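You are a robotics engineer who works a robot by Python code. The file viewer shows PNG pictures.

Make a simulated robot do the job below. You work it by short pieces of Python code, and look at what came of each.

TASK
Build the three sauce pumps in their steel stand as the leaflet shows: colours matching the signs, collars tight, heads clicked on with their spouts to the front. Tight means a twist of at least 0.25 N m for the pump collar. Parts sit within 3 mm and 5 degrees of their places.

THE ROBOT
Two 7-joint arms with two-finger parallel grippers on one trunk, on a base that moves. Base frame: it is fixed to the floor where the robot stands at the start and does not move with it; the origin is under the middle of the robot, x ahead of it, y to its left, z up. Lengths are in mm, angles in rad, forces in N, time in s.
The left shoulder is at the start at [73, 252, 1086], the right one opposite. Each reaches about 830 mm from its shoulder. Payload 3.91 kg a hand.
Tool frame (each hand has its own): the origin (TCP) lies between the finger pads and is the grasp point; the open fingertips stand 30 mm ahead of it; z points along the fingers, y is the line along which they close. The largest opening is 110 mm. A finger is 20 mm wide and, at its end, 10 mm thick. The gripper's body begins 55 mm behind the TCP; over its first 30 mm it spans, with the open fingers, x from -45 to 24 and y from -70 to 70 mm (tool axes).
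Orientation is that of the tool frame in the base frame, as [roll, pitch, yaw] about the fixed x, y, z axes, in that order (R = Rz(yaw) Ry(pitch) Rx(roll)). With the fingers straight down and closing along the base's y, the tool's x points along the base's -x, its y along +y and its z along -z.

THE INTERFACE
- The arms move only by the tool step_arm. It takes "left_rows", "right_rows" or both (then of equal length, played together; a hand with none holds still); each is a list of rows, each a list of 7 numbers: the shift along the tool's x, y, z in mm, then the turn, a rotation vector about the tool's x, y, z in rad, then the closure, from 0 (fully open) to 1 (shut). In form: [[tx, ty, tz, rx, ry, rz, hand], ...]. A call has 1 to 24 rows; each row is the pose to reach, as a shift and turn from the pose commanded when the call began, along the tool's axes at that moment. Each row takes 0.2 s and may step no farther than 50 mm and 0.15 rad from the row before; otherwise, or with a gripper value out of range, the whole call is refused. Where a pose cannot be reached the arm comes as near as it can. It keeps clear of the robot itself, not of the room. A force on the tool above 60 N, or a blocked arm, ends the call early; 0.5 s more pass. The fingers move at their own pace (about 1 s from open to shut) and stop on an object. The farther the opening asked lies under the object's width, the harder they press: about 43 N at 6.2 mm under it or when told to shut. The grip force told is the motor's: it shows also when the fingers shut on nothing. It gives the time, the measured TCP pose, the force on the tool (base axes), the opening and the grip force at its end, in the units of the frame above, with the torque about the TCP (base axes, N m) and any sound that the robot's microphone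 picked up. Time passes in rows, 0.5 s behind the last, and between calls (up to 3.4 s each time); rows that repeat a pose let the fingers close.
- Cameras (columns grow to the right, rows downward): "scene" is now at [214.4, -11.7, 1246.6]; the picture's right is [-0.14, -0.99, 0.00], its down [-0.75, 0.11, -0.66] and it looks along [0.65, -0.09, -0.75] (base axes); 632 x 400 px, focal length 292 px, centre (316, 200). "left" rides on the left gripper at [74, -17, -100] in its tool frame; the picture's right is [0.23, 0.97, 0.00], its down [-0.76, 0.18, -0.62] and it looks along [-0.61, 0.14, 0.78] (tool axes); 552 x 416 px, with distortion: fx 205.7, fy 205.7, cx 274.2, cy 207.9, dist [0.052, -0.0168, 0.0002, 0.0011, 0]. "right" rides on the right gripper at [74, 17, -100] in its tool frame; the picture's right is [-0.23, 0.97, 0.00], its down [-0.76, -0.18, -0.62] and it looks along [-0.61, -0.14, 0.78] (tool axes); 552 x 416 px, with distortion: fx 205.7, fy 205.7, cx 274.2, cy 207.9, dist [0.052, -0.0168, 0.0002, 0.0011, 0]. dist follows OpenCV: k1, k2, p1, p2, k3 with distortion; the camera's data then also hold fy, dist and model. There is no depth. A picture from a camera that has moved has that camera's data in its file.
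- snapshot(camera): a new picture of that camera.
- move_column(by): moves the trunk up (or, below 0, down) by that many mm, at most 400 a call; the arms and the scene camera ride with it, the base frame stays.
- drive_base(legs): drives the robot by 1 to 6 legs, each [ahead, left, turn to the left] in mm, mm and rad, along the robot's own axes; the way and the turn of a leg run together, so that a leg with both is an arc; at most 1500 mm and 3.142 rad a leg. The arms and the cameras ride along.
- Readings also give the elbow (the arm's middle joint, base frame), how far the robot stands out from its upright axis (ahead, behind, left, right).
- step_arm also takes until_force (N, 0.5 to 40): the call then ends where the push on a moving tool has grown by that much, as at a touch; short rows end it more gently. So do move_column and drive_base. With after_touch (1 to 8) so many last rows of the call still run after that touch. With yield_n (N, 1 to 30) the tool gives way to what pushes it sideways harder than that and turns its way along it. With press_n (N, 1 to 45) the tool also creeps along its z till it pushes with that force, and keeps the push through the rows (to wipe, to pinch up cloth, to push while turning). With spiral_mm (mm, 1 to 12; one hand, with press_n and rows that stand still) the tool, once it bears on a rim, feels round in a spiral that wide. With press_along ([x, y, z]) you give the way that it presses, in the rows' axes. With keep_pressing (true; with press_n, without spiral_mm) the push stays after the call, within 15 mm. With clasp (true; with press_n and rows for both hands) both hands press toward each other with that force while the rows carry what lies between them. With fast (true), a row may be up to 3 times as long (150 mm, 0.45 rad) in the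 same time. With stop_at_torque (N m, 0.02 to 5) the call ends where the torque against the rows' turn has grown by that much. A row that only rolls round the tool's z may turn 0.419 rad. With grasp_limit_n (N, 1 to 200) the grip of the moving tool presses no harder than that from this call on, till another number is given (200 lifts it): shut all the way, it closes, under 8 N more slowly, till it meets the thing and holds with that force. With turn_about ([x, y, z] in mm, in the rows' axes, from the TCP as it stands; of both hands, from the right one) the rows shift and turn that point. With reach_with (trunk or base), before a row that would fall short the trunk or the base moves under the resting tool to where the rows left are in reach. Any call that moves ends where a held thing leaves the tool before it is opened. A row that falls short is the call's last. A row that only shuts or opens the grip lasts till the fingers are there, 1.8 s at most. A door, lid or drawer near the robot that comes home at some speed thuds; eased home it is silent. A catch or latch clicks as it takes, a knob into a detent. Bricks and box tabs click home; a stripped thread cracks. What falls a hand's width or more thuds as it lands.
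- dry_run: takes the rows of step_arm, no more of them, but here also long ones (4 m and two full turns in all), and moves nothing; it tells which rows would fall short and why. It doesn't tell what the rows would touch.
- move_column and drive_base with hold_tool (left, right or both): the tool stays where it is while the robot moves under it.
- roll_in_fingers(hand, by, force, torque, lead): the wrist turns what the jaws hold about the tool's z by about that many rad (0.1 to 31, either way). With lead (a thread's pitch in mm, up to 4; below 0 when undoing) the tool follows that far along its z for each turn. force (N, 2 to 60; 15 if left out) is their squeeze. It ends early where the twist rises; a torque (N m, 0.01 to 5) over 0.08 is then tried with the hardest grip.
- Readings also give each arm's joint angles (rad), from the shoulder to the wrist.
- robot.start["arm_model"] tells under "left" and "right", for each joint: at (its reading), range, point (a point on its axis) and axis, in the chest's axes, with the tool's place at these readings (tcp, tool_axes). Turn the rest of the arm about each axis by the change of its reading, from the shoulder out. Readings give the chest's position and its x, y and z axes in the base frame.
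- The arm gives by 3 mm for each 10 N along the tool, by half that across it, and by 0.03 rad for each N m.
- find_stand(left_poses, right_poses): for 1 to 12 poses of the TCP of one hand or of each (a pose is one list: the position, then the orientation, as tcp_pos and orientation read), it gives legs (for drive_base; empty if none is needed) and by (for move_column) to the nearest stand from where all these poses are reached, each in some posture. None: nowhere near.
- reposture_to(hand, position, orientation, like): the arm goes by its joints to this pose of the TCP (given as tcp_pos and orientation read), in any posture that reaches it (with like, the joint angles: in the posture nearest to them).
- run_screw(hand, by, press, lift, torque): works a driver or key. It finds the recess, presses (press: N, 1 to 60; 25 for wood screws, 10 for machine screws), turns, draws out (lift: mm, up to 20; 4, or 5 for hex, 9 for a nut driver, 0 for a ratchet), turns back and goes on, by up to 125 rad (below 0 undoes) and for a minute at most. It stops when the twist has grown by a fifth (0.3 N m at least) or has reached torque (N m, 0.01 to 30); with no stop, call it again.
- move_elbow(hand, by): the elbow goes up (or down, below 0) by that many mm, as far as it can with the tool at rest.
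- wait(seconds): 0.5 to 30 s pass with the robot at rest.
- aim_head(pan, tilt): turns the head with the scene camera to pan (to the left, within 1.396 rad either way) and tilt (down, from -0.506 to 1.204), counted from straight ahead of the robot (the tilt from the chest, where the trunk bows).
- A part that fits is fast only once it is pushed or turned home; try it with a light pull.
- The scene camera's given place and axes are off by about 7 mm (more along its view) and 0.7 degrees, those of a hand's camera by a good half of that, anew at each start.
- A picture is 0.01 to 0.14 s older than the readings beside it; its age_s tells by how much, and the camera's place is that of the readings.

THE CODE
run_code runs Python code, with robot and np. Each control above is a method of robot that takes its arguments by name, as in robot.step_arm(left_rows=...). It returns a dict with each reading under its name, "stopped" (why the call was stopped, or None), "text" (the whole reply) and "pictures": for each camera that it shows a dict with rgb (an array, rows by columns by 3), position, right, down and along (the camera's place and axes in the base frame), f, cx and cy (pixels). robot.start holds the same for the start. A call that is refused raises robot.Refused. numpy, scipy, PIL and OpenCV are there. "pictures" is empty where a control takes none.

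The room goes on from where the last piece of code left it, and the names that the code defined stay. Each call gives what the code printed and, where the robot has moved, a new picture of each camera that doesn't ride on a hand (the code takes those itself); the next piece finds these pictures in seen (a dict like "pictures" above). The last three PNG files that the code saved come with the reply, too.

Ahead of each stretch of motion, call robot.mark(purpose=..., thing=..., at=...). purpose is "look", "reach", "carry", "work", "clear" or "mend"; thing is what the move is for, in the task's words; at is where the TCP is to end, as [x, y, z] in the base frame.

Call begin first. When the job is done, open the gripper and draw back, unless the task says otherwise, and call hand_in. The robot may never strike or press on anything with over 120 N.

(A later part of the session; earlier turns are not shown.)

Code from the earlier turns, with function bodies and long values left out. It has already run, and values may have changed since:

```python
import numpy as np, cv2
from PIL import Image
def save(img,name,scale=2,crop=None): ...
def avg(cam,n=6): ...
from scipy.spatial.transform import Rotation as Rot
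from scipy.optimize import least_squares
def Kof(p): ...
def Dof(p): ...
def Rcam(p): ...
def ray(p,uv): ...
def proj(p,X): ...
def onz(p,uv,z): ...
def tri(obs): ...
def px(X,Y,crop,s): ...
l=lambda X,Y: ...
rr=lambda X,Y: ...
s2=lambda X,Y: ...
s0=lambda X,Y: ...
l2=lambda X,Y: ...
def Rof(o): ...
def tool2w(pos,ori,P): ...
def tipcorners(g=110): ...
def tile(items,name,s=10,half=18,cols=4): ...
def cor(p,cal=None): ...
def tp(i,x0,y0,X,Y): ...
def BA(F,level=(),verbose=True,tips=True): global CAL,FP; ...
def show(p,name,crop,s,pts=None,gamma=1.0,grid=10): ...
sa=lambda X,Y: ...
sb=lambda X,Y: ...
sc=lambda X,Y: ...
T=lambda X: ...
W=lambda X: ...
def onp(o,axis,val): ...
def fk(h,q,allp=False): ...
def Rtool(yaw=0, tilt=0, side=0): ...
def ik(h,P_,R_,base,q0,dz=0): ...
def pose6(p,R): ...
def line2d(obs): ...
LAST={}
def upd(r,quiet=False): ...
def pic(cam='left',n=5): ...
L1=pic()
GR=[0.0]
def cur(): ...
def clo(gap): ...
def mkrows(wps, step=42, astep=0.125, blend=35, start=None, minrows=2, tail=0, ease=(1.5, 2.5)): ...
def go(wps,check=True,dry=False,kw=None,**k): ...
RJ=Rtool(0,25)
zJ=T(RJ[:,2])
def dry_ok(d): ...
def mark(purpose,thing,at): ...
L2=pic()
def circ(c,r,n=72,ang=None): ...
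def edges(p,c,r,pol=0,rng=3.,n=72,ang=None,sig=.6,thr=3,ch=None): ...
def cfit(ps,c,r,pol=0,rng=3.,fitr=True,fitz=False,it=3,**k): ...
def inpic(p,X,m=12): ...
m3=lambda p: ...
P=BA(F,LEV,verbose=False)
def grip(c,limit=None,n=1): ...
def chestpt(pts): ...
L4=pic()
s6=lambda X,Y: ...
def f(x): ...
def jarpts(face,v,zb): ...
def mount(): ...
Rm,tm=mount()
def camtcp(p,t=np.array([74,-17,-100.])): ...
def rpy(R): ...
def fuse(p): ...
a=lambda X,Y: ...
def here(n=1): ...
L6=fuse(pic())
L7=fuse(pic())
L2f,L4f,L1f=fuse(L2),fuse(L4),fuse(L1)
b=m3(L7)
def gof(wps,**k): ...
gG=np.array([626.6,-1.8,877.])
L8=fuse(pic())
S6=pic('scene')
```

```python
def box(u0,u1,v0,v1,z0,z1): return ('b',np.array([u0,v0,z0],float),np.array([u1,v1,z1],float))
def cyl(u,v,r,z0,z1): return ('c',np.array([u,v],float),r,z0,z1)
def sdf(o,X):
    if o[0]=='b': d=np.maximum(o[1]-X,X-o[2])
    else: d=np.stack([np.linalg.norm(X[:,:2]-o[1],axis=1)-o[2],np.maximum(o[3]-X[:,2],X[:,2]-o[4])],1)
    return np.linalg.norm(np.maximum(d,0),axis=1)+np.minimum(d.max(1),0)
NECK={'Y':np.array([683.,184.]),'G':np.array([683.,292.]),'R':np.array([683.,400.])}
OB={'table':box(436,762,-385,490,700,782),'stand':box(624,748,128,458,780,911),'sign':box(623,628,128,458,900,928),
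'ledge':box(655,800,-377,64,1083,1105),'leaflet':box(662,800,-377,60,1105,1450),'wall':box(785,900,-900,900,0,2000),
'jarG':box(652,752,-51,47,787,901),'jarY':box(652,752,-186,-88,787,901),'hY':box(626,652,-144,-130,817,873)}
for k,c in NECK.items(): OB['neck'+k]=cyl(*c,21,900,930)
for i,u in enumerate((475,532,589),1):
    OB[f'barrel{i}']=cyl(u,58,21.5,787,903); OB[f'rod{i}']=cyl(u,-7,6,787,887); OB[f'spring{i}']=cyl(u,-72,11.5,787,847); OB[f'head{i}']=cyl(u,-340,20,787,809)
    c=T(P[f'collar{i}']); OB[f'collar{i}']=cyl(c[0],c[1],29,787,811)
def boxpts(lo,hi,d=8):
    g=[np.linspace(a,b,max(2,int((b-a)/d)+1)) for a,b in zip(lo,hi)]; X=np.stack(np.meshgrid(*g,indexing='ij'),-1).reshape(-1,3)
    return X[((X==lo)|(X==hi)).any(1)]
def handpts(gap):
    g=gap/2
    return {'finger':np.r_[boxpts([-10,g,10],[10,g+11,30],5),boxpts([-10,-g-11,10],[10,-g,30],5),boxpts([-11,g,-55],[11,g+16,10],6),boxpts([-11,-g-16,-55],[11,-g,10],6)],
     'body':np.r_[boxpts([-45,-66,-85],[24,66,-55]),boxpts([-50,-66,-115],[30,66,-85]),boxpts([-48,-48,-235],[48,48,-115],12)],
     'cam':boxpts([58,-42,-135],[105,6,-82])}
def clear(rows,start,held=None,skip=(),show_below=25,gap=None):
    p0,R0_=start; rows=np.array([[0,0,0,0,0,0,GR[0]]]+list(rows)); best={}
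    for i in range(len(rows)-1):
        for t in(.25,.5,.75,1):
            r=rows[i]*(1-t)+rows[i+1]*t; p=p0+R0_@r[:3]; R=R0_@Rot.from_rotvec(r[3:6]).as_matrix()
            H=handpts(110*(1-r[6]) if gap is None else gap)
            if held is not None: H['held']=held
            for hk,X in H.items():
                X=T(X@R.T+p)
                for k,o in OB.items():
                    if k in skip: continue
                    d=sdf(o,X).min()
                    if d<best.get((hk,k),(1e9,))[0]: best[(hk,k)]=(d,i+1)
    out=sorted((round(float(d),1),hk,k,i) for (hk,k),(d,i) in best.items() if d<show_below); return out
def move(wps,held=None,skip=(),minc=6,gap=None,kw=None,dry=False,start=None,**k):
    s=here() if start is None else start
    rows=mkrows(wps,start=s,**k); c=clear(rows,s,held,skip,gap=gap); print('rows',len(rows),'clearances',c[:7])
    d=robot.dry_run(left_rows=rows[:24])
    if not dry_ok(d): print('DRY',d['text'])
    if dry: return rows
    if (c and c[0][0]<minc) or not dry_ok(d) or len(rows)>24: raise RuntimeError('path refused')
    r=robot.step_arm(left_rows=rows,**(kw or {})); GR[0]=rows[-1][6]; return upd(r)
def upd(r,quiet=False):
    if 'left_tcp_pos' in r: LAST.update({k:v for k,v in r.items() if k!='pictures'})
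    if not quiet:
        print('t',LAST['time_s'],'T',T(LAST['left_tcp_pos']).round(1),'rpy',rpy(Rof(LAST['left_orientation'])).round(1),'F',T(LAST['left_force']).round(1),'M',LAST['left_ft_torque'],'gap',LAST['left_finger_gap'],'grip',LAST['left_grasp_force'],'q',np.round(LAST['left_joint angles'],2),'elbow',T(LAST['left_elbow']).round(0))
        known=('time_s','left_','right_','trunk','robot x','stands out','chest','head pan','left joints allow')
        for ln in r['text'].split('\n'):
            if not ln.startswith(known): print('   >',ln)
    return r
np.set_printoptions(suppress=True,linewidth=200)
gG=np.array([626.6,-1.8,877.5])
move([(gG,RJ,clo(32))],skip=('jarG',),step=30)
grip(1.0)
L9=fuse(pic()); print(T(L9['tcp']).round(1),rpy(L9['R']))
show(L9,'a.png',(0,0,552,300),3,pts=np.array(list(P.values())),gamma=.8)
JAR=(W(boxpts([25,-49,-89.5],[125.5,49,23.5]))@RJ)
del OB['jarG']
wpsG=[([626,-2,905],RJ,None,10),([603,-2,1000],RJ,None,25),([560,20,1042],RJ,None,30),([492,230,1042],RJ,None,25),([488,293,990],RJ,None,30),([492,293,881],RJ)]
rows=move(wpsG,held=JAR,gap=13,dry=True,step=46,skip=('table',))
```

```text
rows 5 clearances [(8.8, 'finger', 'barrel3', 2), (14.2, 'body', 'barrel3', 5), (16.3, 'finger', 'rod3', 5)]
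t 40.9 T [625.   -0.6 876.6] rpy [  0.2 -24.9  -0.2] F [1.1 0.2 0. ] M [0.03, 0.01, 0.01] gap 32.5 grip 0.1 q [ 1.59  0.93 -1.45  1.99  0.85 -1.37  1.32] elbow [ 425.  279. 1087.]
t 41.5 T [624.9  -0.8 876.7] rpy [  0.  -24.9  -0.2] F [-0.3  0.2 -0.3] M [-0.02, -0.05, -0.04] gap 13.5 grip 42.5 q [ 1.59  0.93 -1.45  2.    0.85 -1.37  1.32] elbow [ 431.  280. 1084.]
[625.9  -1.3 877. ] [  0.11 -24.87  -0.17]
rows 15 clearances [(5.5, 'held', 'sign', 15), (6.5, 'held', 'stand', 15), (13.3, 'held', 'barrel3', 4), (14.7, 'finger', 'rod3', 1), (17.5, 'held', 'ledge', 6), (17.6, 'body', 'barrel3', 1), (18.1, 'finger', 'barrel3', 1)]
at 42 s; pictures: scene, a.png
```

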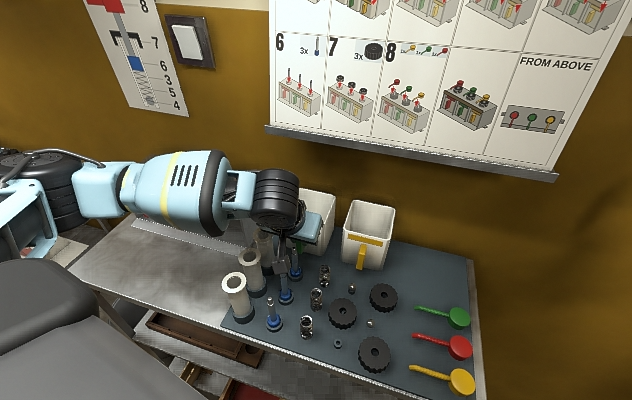

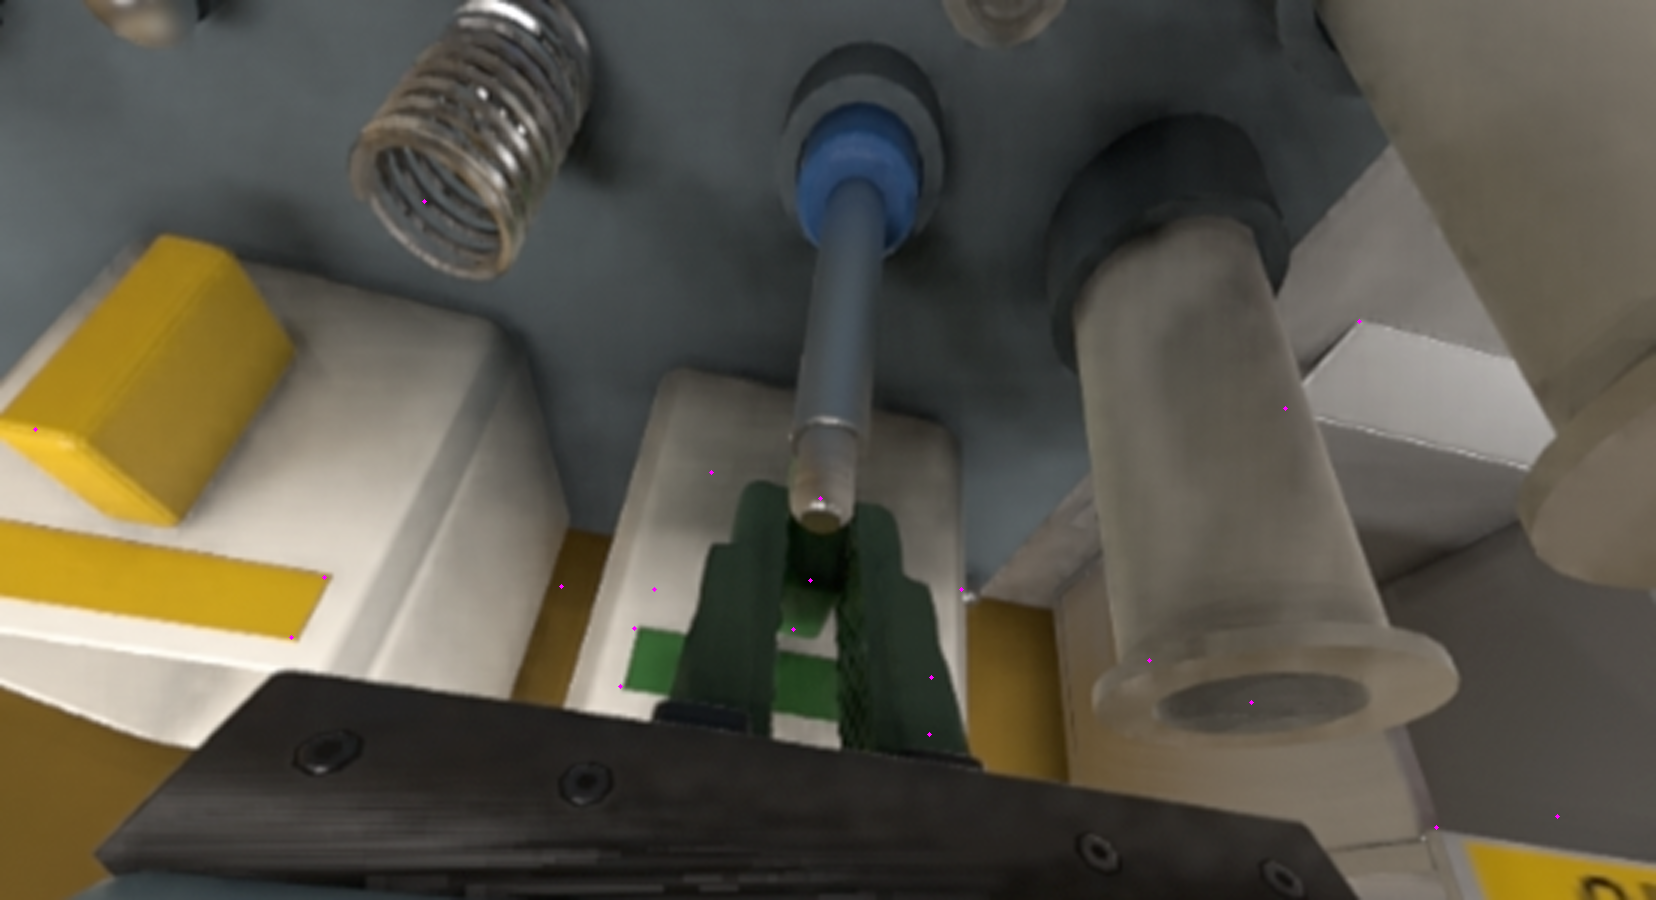

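```python
JAR=(W(boxpts([26,-49,-88],[127,49,25]))@RJ)
wpsG=[([626,-2,905],RJ,None,10),([605,-2,1005],RJ,None,25),([555,25,1040],RJ,None,30),([484,240,1040],RJ,None,25),([480,293,990],RJ,None,30),([486,293,879],RJ)]
mark('carry','green jar',[486,293,879])
move(wpsG,held=JAR,gap=13,step=44,skip=('table',),minc=9)
L10=fuse(pic()); print(T(L10['tcp']).round(1),rpy(L10['R']))
def standpts():
    X=[]
    for v in(128.5,134,236,241.5,343.5,349,451,456.5):
        X+=[[624.6,v,z] for z in(789.3,830,870,906)]
    return W(X)
show(L10,'a.png',(0,0,552,300),3,pts=standpts(),gamma=.8)
```

```text
rows 16 clearances [(10.0, 'held', 'sign', 16), (11.0, 'held', 'stand', 16), (14.6, 'finger', 'rod3', 1), (17.4, 'body', 'barrel3', 1), (18.0, 'finger', 'barrel3', 1), (18.0, 'held', 'ledge', 6), (18.4, 'held', 'barrel3', 4)]
t 45.1 T [485.3 292.9 880.3] rpy [ -0.  -25.5   0.3] F [-0.1 -0.  -0.2] M [0.09, -0.09, 0.06] gap 13.5 grip 42.6 q [ 1.7   1.92 -1.79  2.23  1.01 -0.78  0.75] elbow [ 152.  411. 1189.]
[484.9 292.9 879.8] [  0.03 -25.57   0.4 ]
at 45 s; pictures: scene, a.png
```

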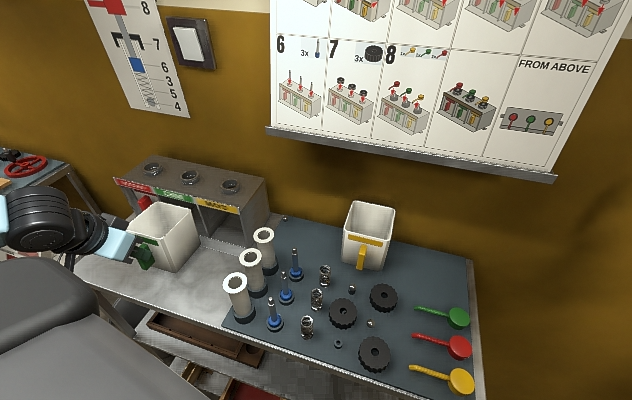

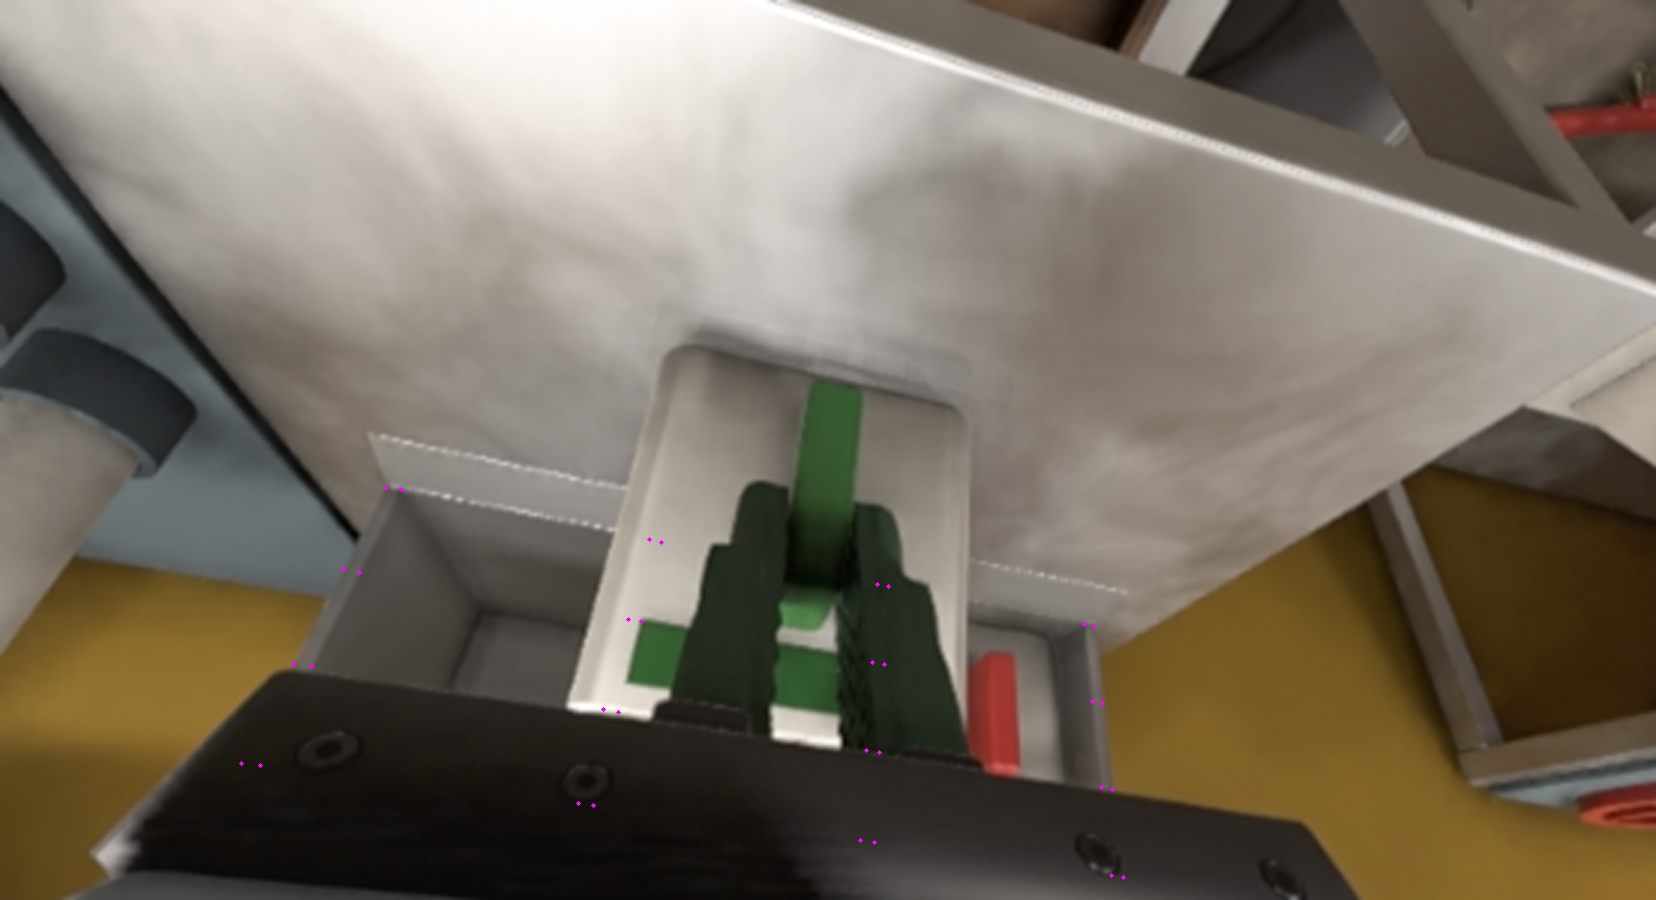

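```python
S6=pic('scene',8)
show(S6,'b.png',(100,160,260,290),9,gamma=.9)
def side(p1,p2,crop,s,name):
    im=[cv2.resize(np.ascontiguousarray((255*(p['rgb'][crop[1]:crop[3],crop[0]:crop[2]]/255.)**.7).astype(np.uint8)),None,fx=s,fy=s,interpolation=cv2.INTER_CUBIC) for p in(p1,p2)]
    Image.fromarray(np.hstack(im)).save(name)
side(L9,L10,(180,100,330,260),5,'a.png')
r=upd(robot.wait(seconds=0.5))
```

```text
t 45.6 T [485.3 292.8 880.3] rpy [  0.  -25.4   0.4] F [ 1.  -0.   1.5] M [0.13, -0.12, 0.07] gap 13.5 grip 43.2 q [ 1.7   1.92 -1.79  2.23  1.01 -0.78  0.75] elbow [ 152.  411. 1189.]
at 46 s; pictures: scene, b.png, a.png
```

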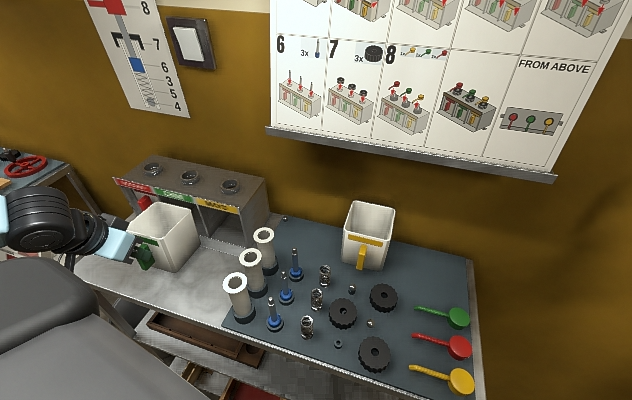

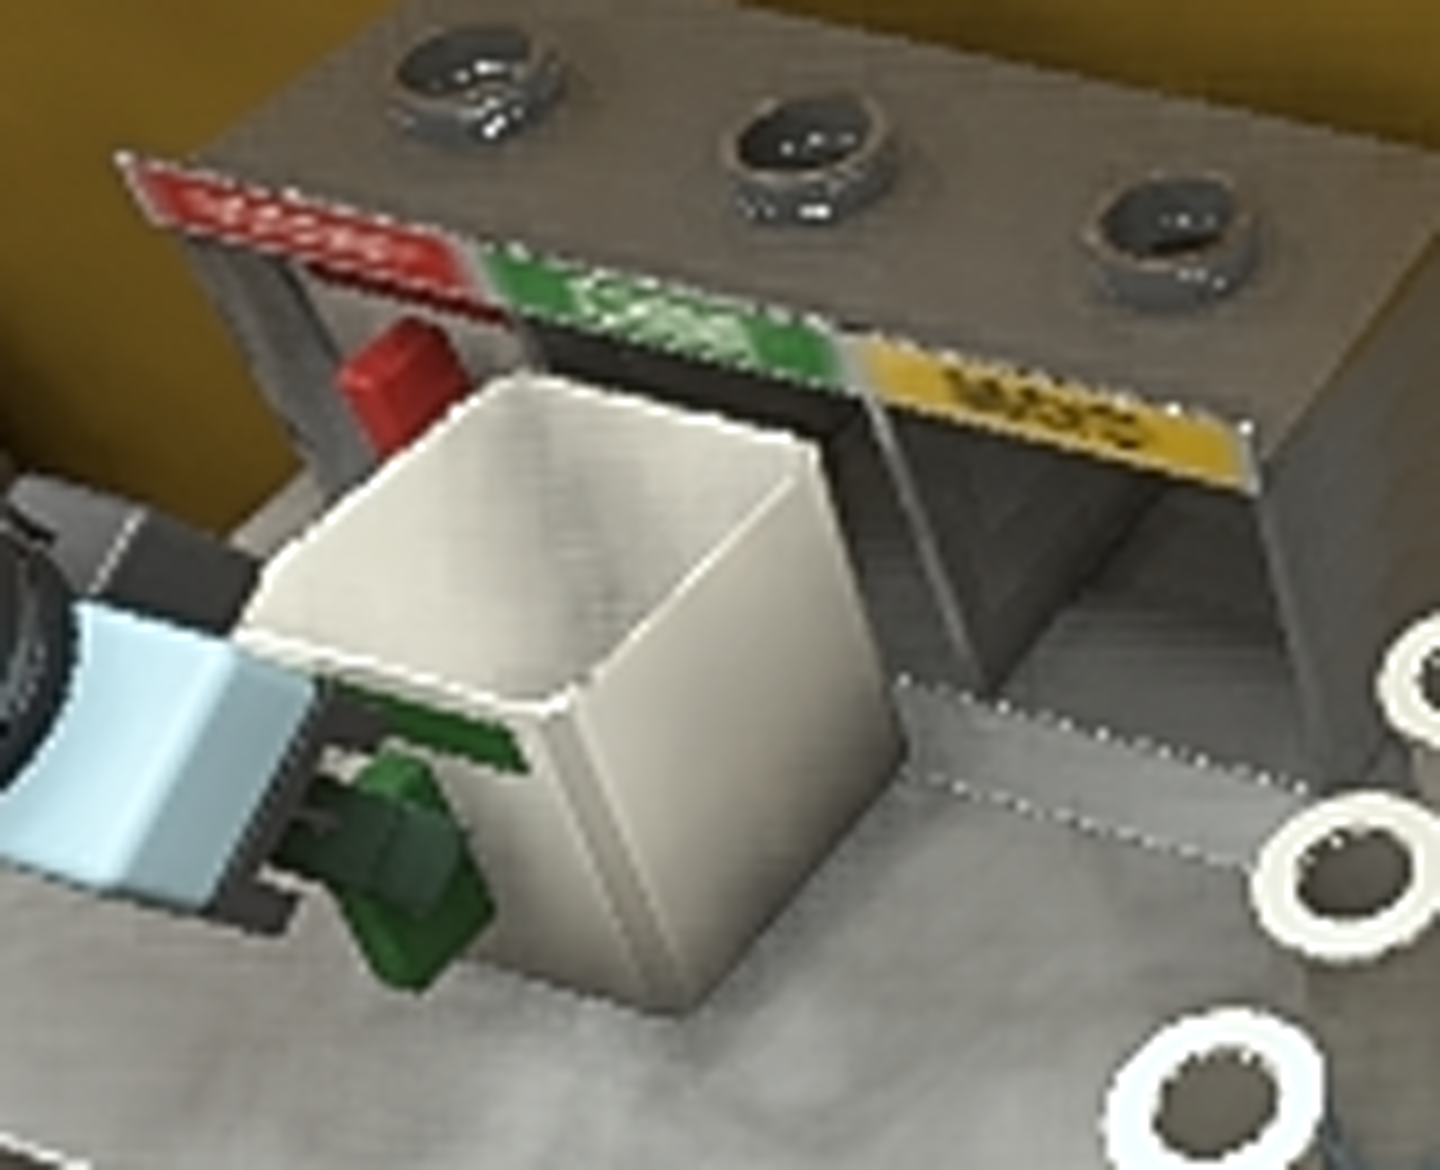

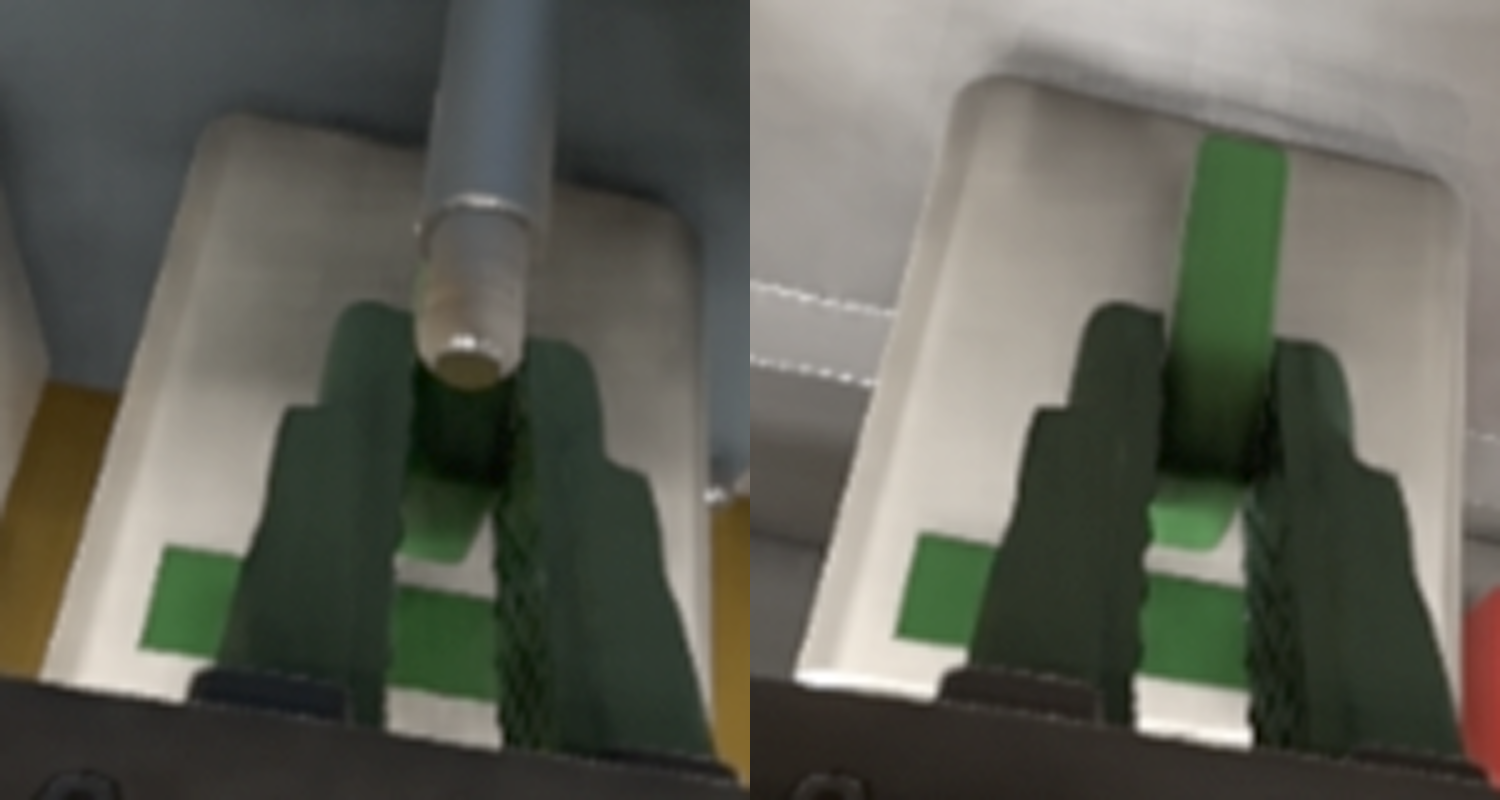

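```python
def toolpic(p):
    q=dict(p); q['position']=np.array([74,-17,-100.]); q['right'],q['down'],q['along']=Rm.T; return q
c5=lambda X,Y:px(X,Y,(180,100),5)
# jar frame: x back from the face, y left, z up from the bottom
JP=np.array([[0,-35.4,91.8],[0,-35.4,106],[0,0,85],[-25,0,85],[1,-36,0.5],[-25,0,30.5]])
def jarfit(p,obs,idx,fixphi=None):
    q=cor(p)
    def f(x):
        Rj=Rot.from_euler('y',x[3] if fixphi is None else fixphi,degrees=True).as_matrix(); X=JP[idx]@Rj.T+x[:3]
        e=proj(q,W(X))-np.array(obs)
        if 4 in idx: e[idx.index(4),0]*=.1
        return e.ravel()
    x0=np.r_[T(p['tcp'])+[26,0,-89],0]; s=least_squares(f,x0); return s.x,s.fun.round(1)
o9=[c5(165,546),c5(141,647),c5(435,560),c5(455,483),c5(250,113)]
o10=[c5(170,534),c5(144,637),c5(435,548),c5(455,483),c5(260,76)]
x9,e=jarfit(L9,o9,[0,1,2,3,4]); print(x9.round(1),e,T(L9['tcp']))
x10,e=jarfit(L10,o10,[0,1,2,3,4]); print(x10.round(1),e,T(L10['tcp']))
print(jarfit(L9,o9,[0,1,2,3,4],0))
c3=lambda X,Y:px(X,Y,(0,0),3)
print('red in bay',jarfit(L7,[c3(640,613),c3(626,672),c3(801,622),c3(818,568),c3(695,355),c3(838,380)],[0,1,2,3,4,5]),T(L7['tcp']))
# scene picture
pts=np.array([[97,46,112.5],[97,-46,112.5],[3,-46,112.5],[96,-46,1],[3,-45,1],[-25,-6,31],[0,-35.4,106],[0,-35.4,91.8]],float)
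s9=lambda X,Y:px(X,Y,(100,160),9)
obs=np.array([s9(520,374),s9(812,445),s9(565,712),s9(908,750),s9(682,1016),s9(420,990),s9(510,732),s9(530,773)])
def f(x):
    Rj=Rot.from_euler('y',x[3],degrees=True).as_matrix(); X=pts@Rj.T+x[:3]
    return np.r_[(proj(cor(S6),W(X))-obs).ravel(),3*(x[1]-293)]
s=least_squares(f,[510,293,790,0]); print('scene',s.x.round(1),s.fun.round(1))
```

```text
[655.8  -0.6 787.3  -0.8] [ 0.9  2.2  0.8  0.9 -2.2 -0.6  0.2 -2.   0.6 -0.6] [625.93235621  -1.27669554 877.02526944]
[509.9 293.8 788.4   2.9] [ 0.6  2.2  1.1  0.7 -2.2 -0.5  0.3 -1.8  0.5 -0.6] [484.86821231 292.90783554 879.79451889]
(array([655.65802478,  -0.61826242, 786.81362883,   0.        ]), array([ 1.1,  2.2,  1.1,  0.9, -2.4, -0.6, -0.1, -1.5,  0.6, -1.1]))
red in bay (array([643.99789293, 401.73546467, 789.74452477,  -1.78671385]), array([ 0.7,  1.6,  0.3,  0.9, -1.2, -0.9,  0.1, -1.5,  0.4, -0.6,  0. ,  0.5])) [616.88577469 401.12769577 881.41889316]
scene [508.5 293.  788.6   3.4] [-1.1 -0.7  0.8  0.1 -1.6 -0.4  0.9  1.1  0.5  0.9  1.2  0.3  0.  -0.6  0.  -0.3  0.1]
at 46 s; pictures: none, as the robot has not moved
```

```python
mark('mend','green jar',[484,292.7,881])
RG=Rtool(0,29.6)
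move([([484,292.7,881.3],RG)],gap=13,start=(L10['tcp'],L10['R']))
L11=fuse(pic()); print(T(L11['tcp']).round(1),rpy(L11['R']))
side(L10,L11,(180,100,330,260),5,'a.png')
show(L11,'b.png',(0,0,552,300),3,pts=standpts(),gamma=.8)
print(jarfit(L11,o10,[0,1,2,3,4]))
```

```text
rows 3 clearances []
t 46.5 T [482.9 292.2 880.3] rpy [  0.1 -29.3  -0.3] F [-0.1 -0.9 -1.1] M [0.0, 0.15, 0.01] gap 13.5 grip 42.7 q [ 1.71  1.95 -1.83  2.25  0.91 -0.71  0.8 ] elbow [ 141.  407. 1188.]
[483.8 292.6 880.4] [  0.09 -29.34  -0.26]
(array([514.28941225, 293.17687941, 790.80701664,  -0.72891142]), array([ 0.6,  2.4,  1.2,  0.9, -2. , -0.6,  0. , -2. ,  0.5, -0.6]))
at 47 s; pictures: scene, a.png, b.png
```

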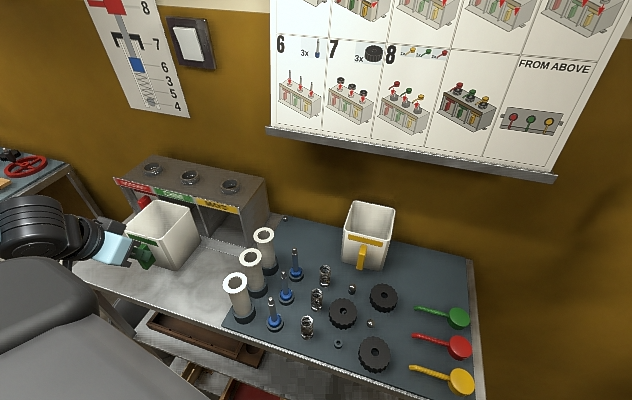

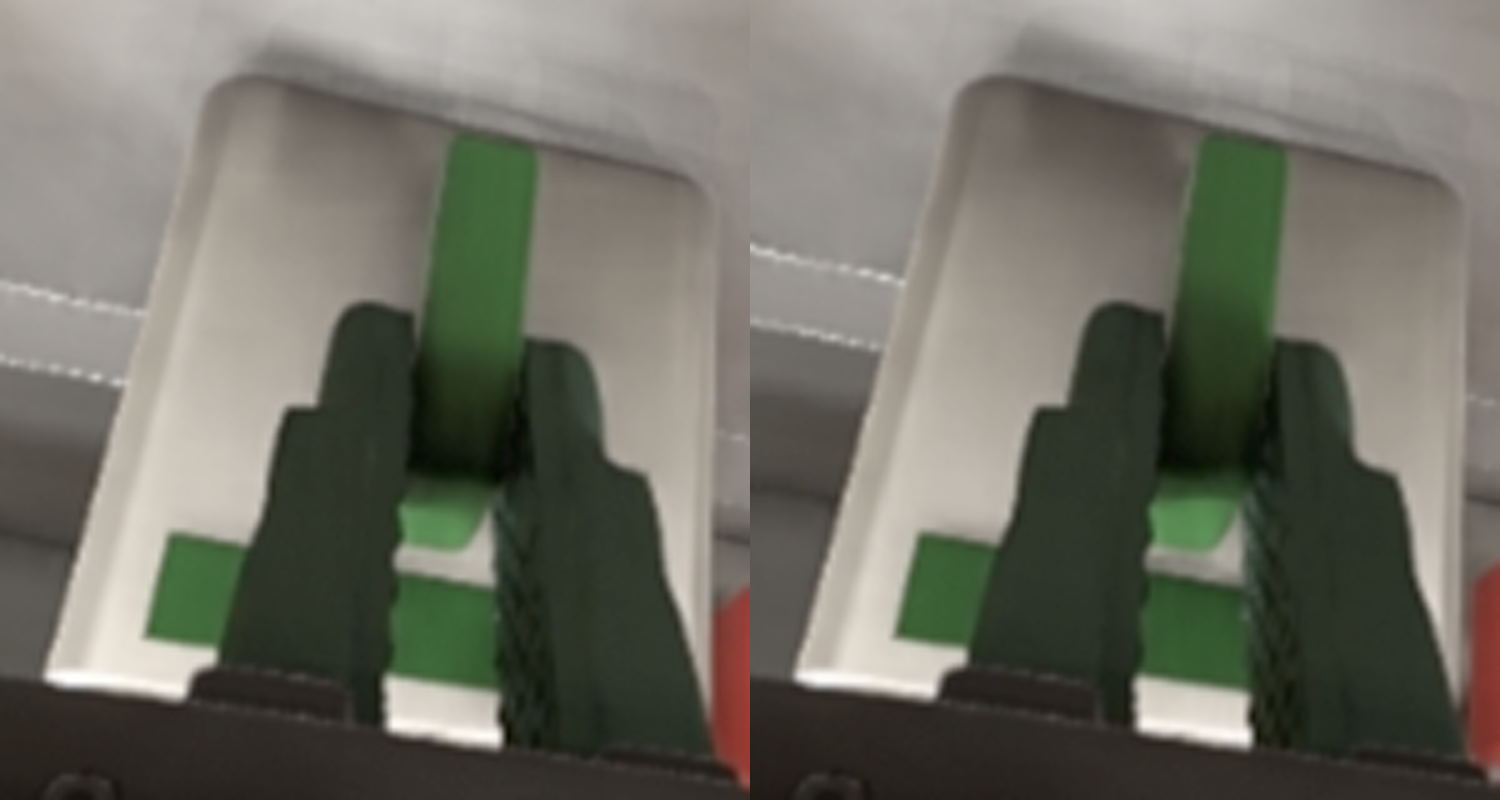

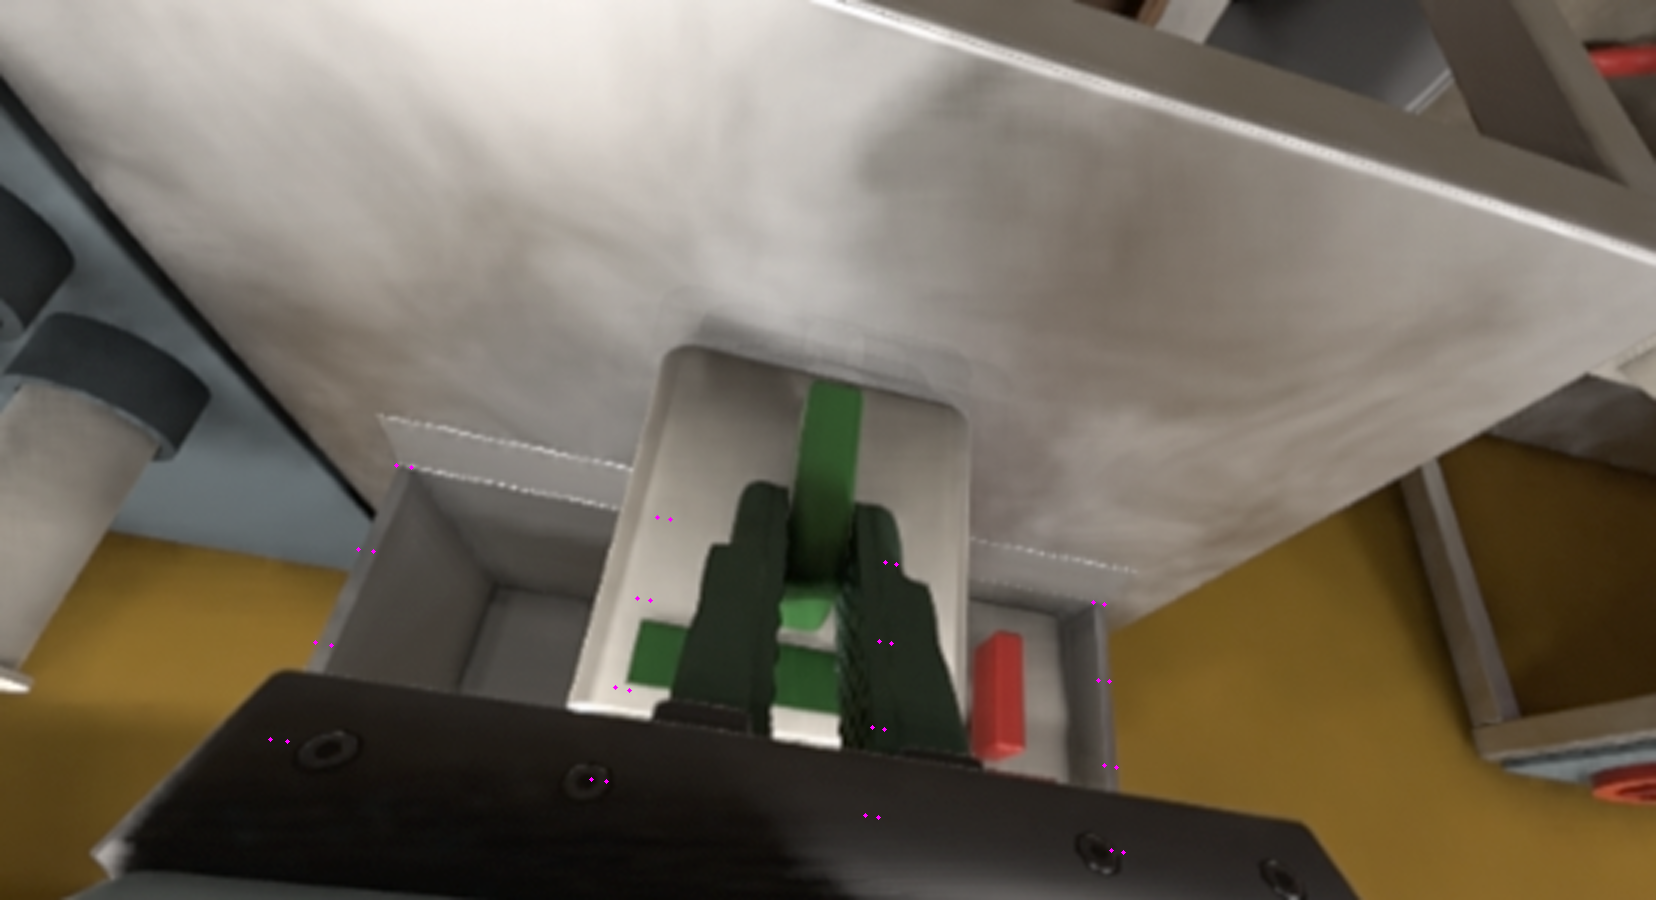

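```python
mark('carry','green jar',[613,292.6,880.5])
RG=Rtool(0,29.35)
go([([621,292.6,880.6],RG)],start=(L11['tcp'],L11['R']),step=12,kw=dict(until_force=5),ease=(1,1))
L12=fuse(pic()); print(T(L12['tcp']).round(1),rpy(L12['R']))
print(jarfit(L12,o10,[0,1,2,3,4]))
show(L12,'a.png',(0,0,552,300),3,pts=standpts(),gamma=.7)
```

```text
t 52.6 T [613.1 291.5 880.7] rpy [  0.  -29.2  -0.3] F [-0.7 -0.1 -2.3] M [0.01, 0.13, -0.03] gap 13.5 grip 42.7 q [ 1.72  1.6  -1.7   1.88  1.12 -0.77  0.69] elbow [ 257.  404. 1161.]
   > stopped in row 13 (left hand): the force on the tool changed by as much as was asked; the commanded pose now lies on the row's line, as far along as the tool got
[612.8 292.  880.2] [  0.04 -29.21  -0.23]
(array([643.15026865, 292.58110845, 790.61188158,  -0.60337986]), array([ 0.6,  2.3,  1.1,  0.9, -2. , -0.5,  0. , -2. ,  0.5, -0.6]))
at 53 s; pictures: scene, a.png
```

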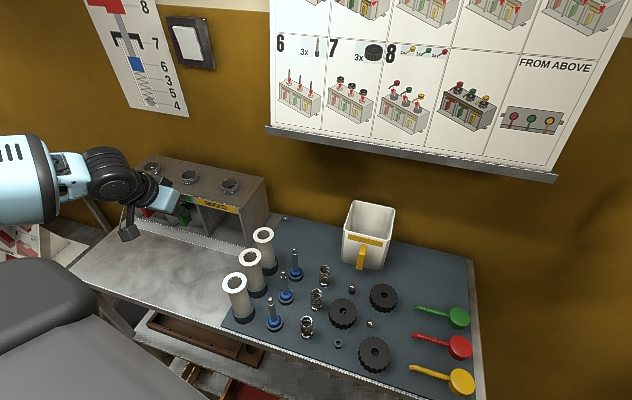

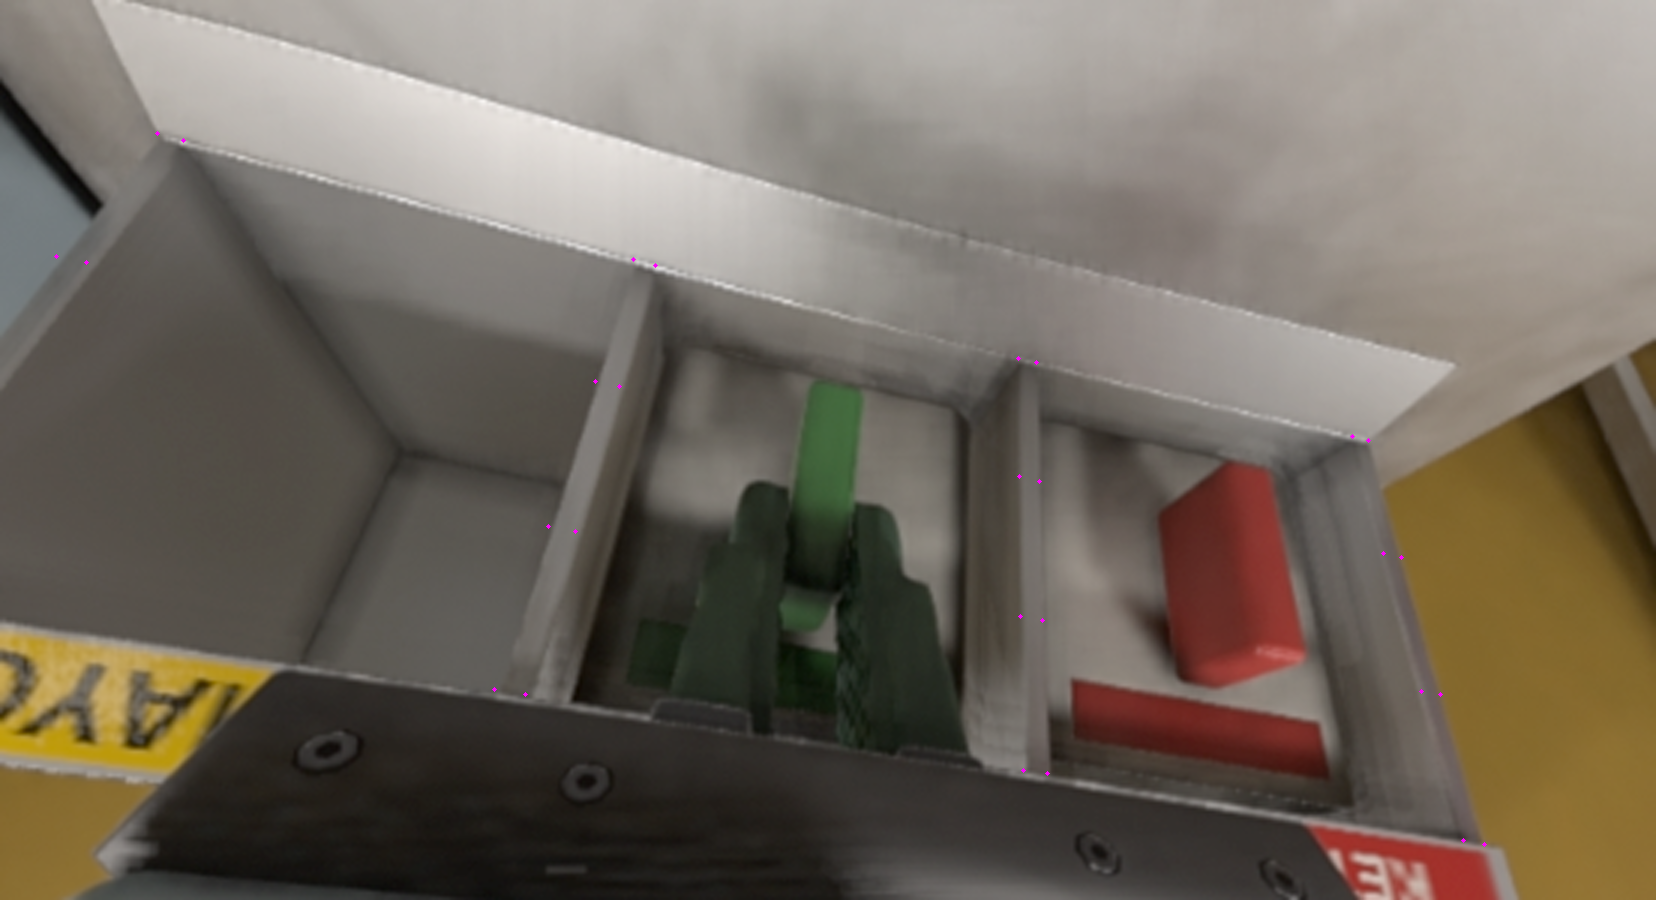

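```python
b=m3(L12); print('red label',[onp(b(*q),0,643) for q in[(1072,680),(1073,740),(1320,722),(1329,778)]],'green',[onp(b(*q),0,643) for q in[(641,621),(628,683)]])
r=upd(robot.step_arm(left_rows=[list(L12['R'].T@W([0.6,0.2,-2.6]))+[0,0,0,1.0]]))
mark('clear','green jar',[585,292,935])
grip(clo(34))
gY=np.array([628.5,-136.5,876.5])
mark('reach','yellow jar',gY)
move([([585,292,935],RG,None,20),([575,235,985],RJ,None,50),([578,-90,985],RJ,None,50),(gY-zJ*60,RJ)],step=48,minc=3)
L13=fuse(pic()); print(T(L13['tcp']).round(1),rpy(L13['R']))
show(L13,'a.png',(0,0,552,300),3,pts=np.array(list(P.values())),gamma=.8)
```

```text
red label [array([643. , 367.5, 876.4]), array([643. , 366.8, 892.5]), array([643. , 440.4, 875.8]), array([643. , 439.5, 891.1])] green [array([643. , 256.1, 880.7]), array([643. , 256.6, 896.1])]
t 53.3 T [611.7 293.1 876.7] rpy [ -0.4 -29.3   0.1] F [-2.7 -0.3 -1.1] M [-0.02, 0.03, -0.03] gap 13.5 grip 43.7 q [ 1.72  1.6  -1.7   1.87  1.12 -0.76  0.69] elbow [ 257.  404. 1161.]
t 53.8 T [612.  293.  876.9] rpy [ -0.4 -29.3   0.1] F [ 0.  -0.3 -0.6] M [0.0, 0.01, 0.02] gap 34.2 grip 0.0 q [ 1.72  1.6  -1.7   1.87  1.12 -0.76  0.68] elbow [ 257.  404. 1161.]
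rows 14 clearances [(-10.4, 'finger', 'stand', 1), (7.2, 'finger', 'sign', 2), (19.3, 'body', 'sign', 1)]
Traceback (most recent call last):
  File "code42", line 8, in <module>
    move([([585,292,935],RG,None,20),([575,235,985],RJ,None,50),([578,-90,985],RJ,None,50),(gY-zJ*60,RJ)],step=48,minc=3)
    ~~~~^^^^^^^^^^^^^^^^^^^^^^^^^^^^^^^^^^^^^^^^^^^^^^^^^^^^^^^^^^^^^^^^^^^^^^^^^^^^^^^^^^^^^^^^^^^^^^^^^^^^^^^^^^^^^^^^^
  File "code36", line 44, in move
    if (c and c[0][0]<minc) or not dry_ok(d) or len(rows)>24: raise RuntimeError('path refused')
                                                              ^^^^^^^^^^^^^^^^^^^^^^^^^^^^^^^^^^
RuntimeError: path refused
at 54 s; pictures: scene
```

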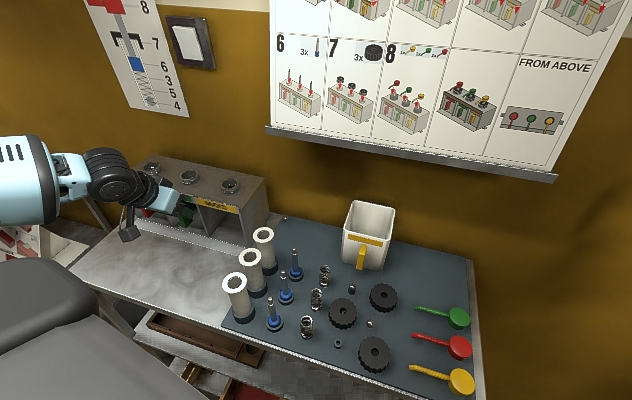

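```python
move([([585,292,935],RG,None,20),([575,235,985],RJ,None,50),([578,-90,985],RJ,None,50),(gY-zJ*60,RJ)],step=48,minc=3,skip=('stand',))
L13=fuse(pic()); print(T(L13['tcp']).round(1),rpy(L13['R']))
show(L13,'a.png',(0,0,552,300),3,pts=np.array(list(P.values())),gamma=.8)
```

```text
rows 14 clearances [(7.2, 'finger', 'sign', 2), (19.3, 'body', 'sign', 1)]
t 57.0 T [ 604.7 -137.4  929.1] rpy [  0.2 -24.9  -0.1] F [0.5 1.  0.3] M [-0.03, -0.06, 0.03] gap 34.2 grip 0.1 q [ 1.8   0.56 -1.57  1.92  0.96 -1.54  1.57] elbow [ 489.  165. 1116.]
[ 604.8 -137.5  929.1] [  0.17 -24.91  -0.08]
at 57 s; pictures: scene, a.png
```

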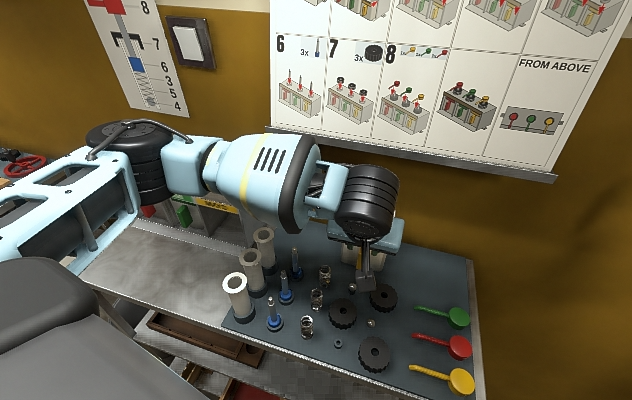

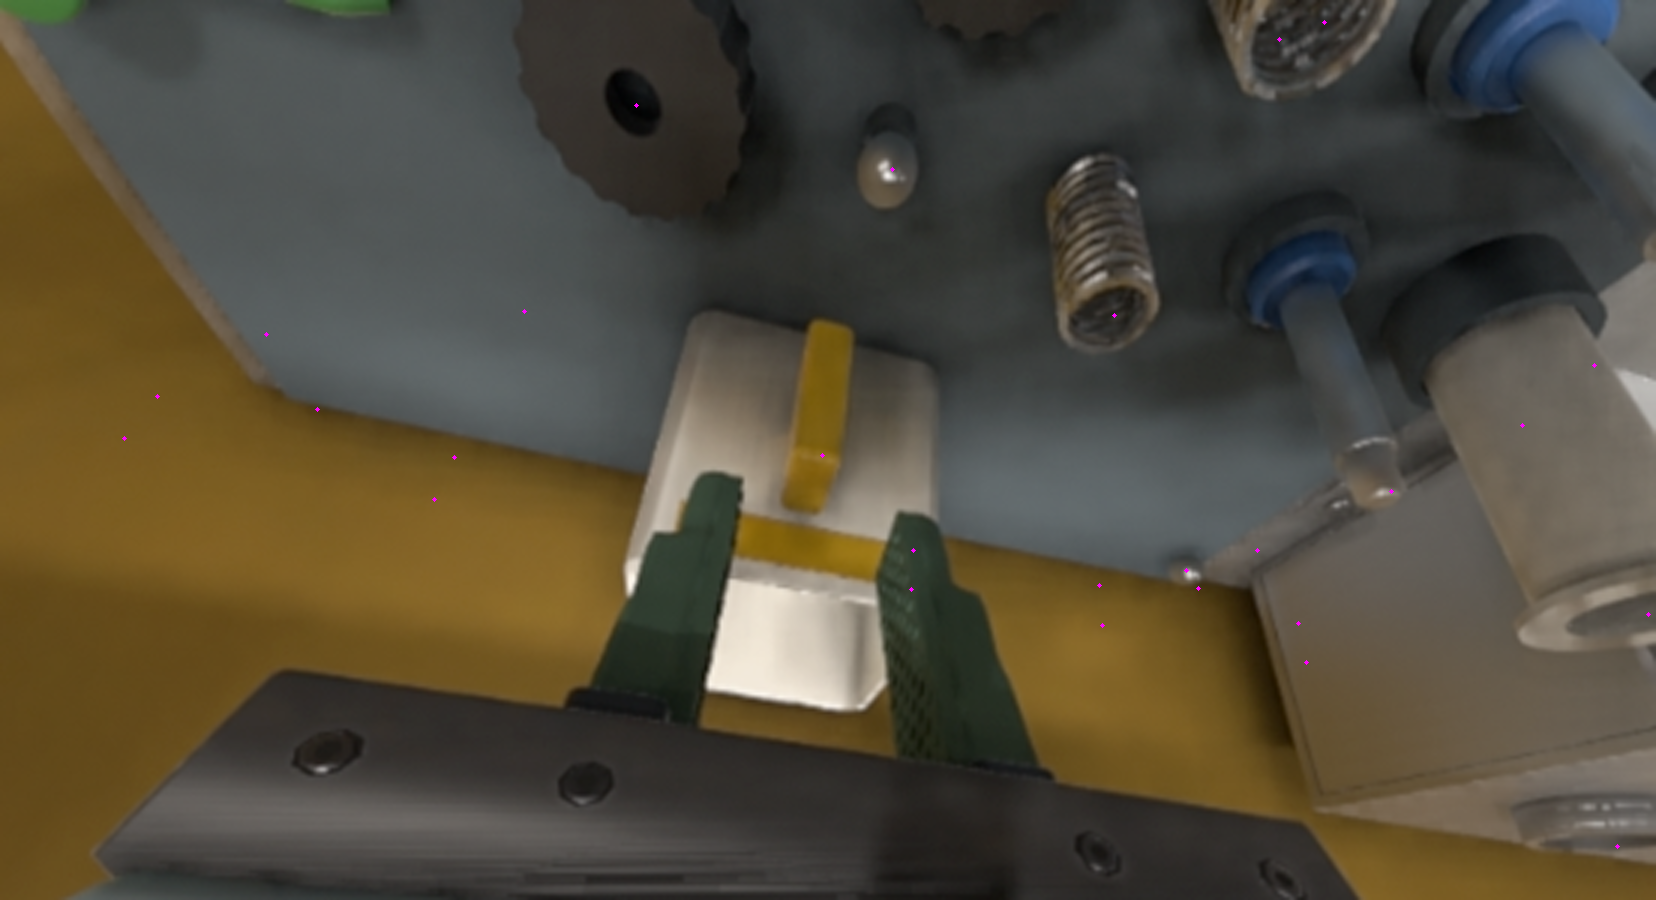

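```python
gY=np.array([628.3,-137.3,875.5])
move([(gY,RJ,clo(32))],skip=('jarY','hY'),step=30,start=(L13['tcp'],L13['R']))
grip(1.0)
L14=fuse(pic()); print(T(L14['tcp']).round(1),rpy(L14['R']))
side(L9,L14,(180,100,330,260),5,'a.png')
OB.pop('jarY');OB.pop('hY')
JAR=(W(boxpts([24,-49,-88],[125,49,25]))@RJ)
for vv in(186,215,245):
    wpsY=[([625,-137,945],RJ,None,20),([540,-125,1015],RJ,None,40),([535,60,1035],RJ,None,40),([530,vv-40,1038],RJ,None,20),([488,vv,1030],RJ,None,20),([487,vv,930],RJ,None,30),([488,185,881],RJ)]
    rows=move(wpsY,held=JAR,gap=13,dry=True,step=40,skip=('table',))
```

```text
rows 4 clearances []
t 58.3 T [ 628.1 -138.2  875.4] rpy [  0.2 -25.   -0.1] F [-0.   0.6 -0.6] M [-0.01, 0.05, -0.03] gap 32.5 grip 0.1 q [ 1.74  0.54 -1.62  1.78  0.89 -1.42  1.53] elbow [ 491.  164. 1092.]
t 58.8 T [ 628.1 -138.1  875.4] rpy [  0.2 -25.   -0.1] F [ 0.5 -0.8  0. ] M [0.0, 0.0, -0.02] gap 13.7 grip 43.6 q [ 1.74  0.54 -1.62  1.78  0.89 -1.42  1.53] elbow [ 491.  164. 1092.]
[ 628.8 -137.8  875.4] [  0.18 -25.03  -0.08]
rows 18 clearances [(6.6, 'held', 'sign', 14), (10.0, 'held', 'stand', 14), (21.0, 'held', 'neckY', 12), (21.3, 'held', 'ledge', 11)]
rows 19 clearances [(8.5, 'held', 'sign', 15), (10.8, 'held', 'stand', 15), (19.6, 'held', 'neckY', 12), (21.6, 'held', 'ledge', 11)]
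rows 21 clearances [(5.2, 'held', 'sign', 16), (11.0, 'held', 'stand', 21), (19.1, 'held', 'neckY', 12), (22.0, 'held', 'ledge', 12)]
at 59 s; pictures: scene, a.png
```

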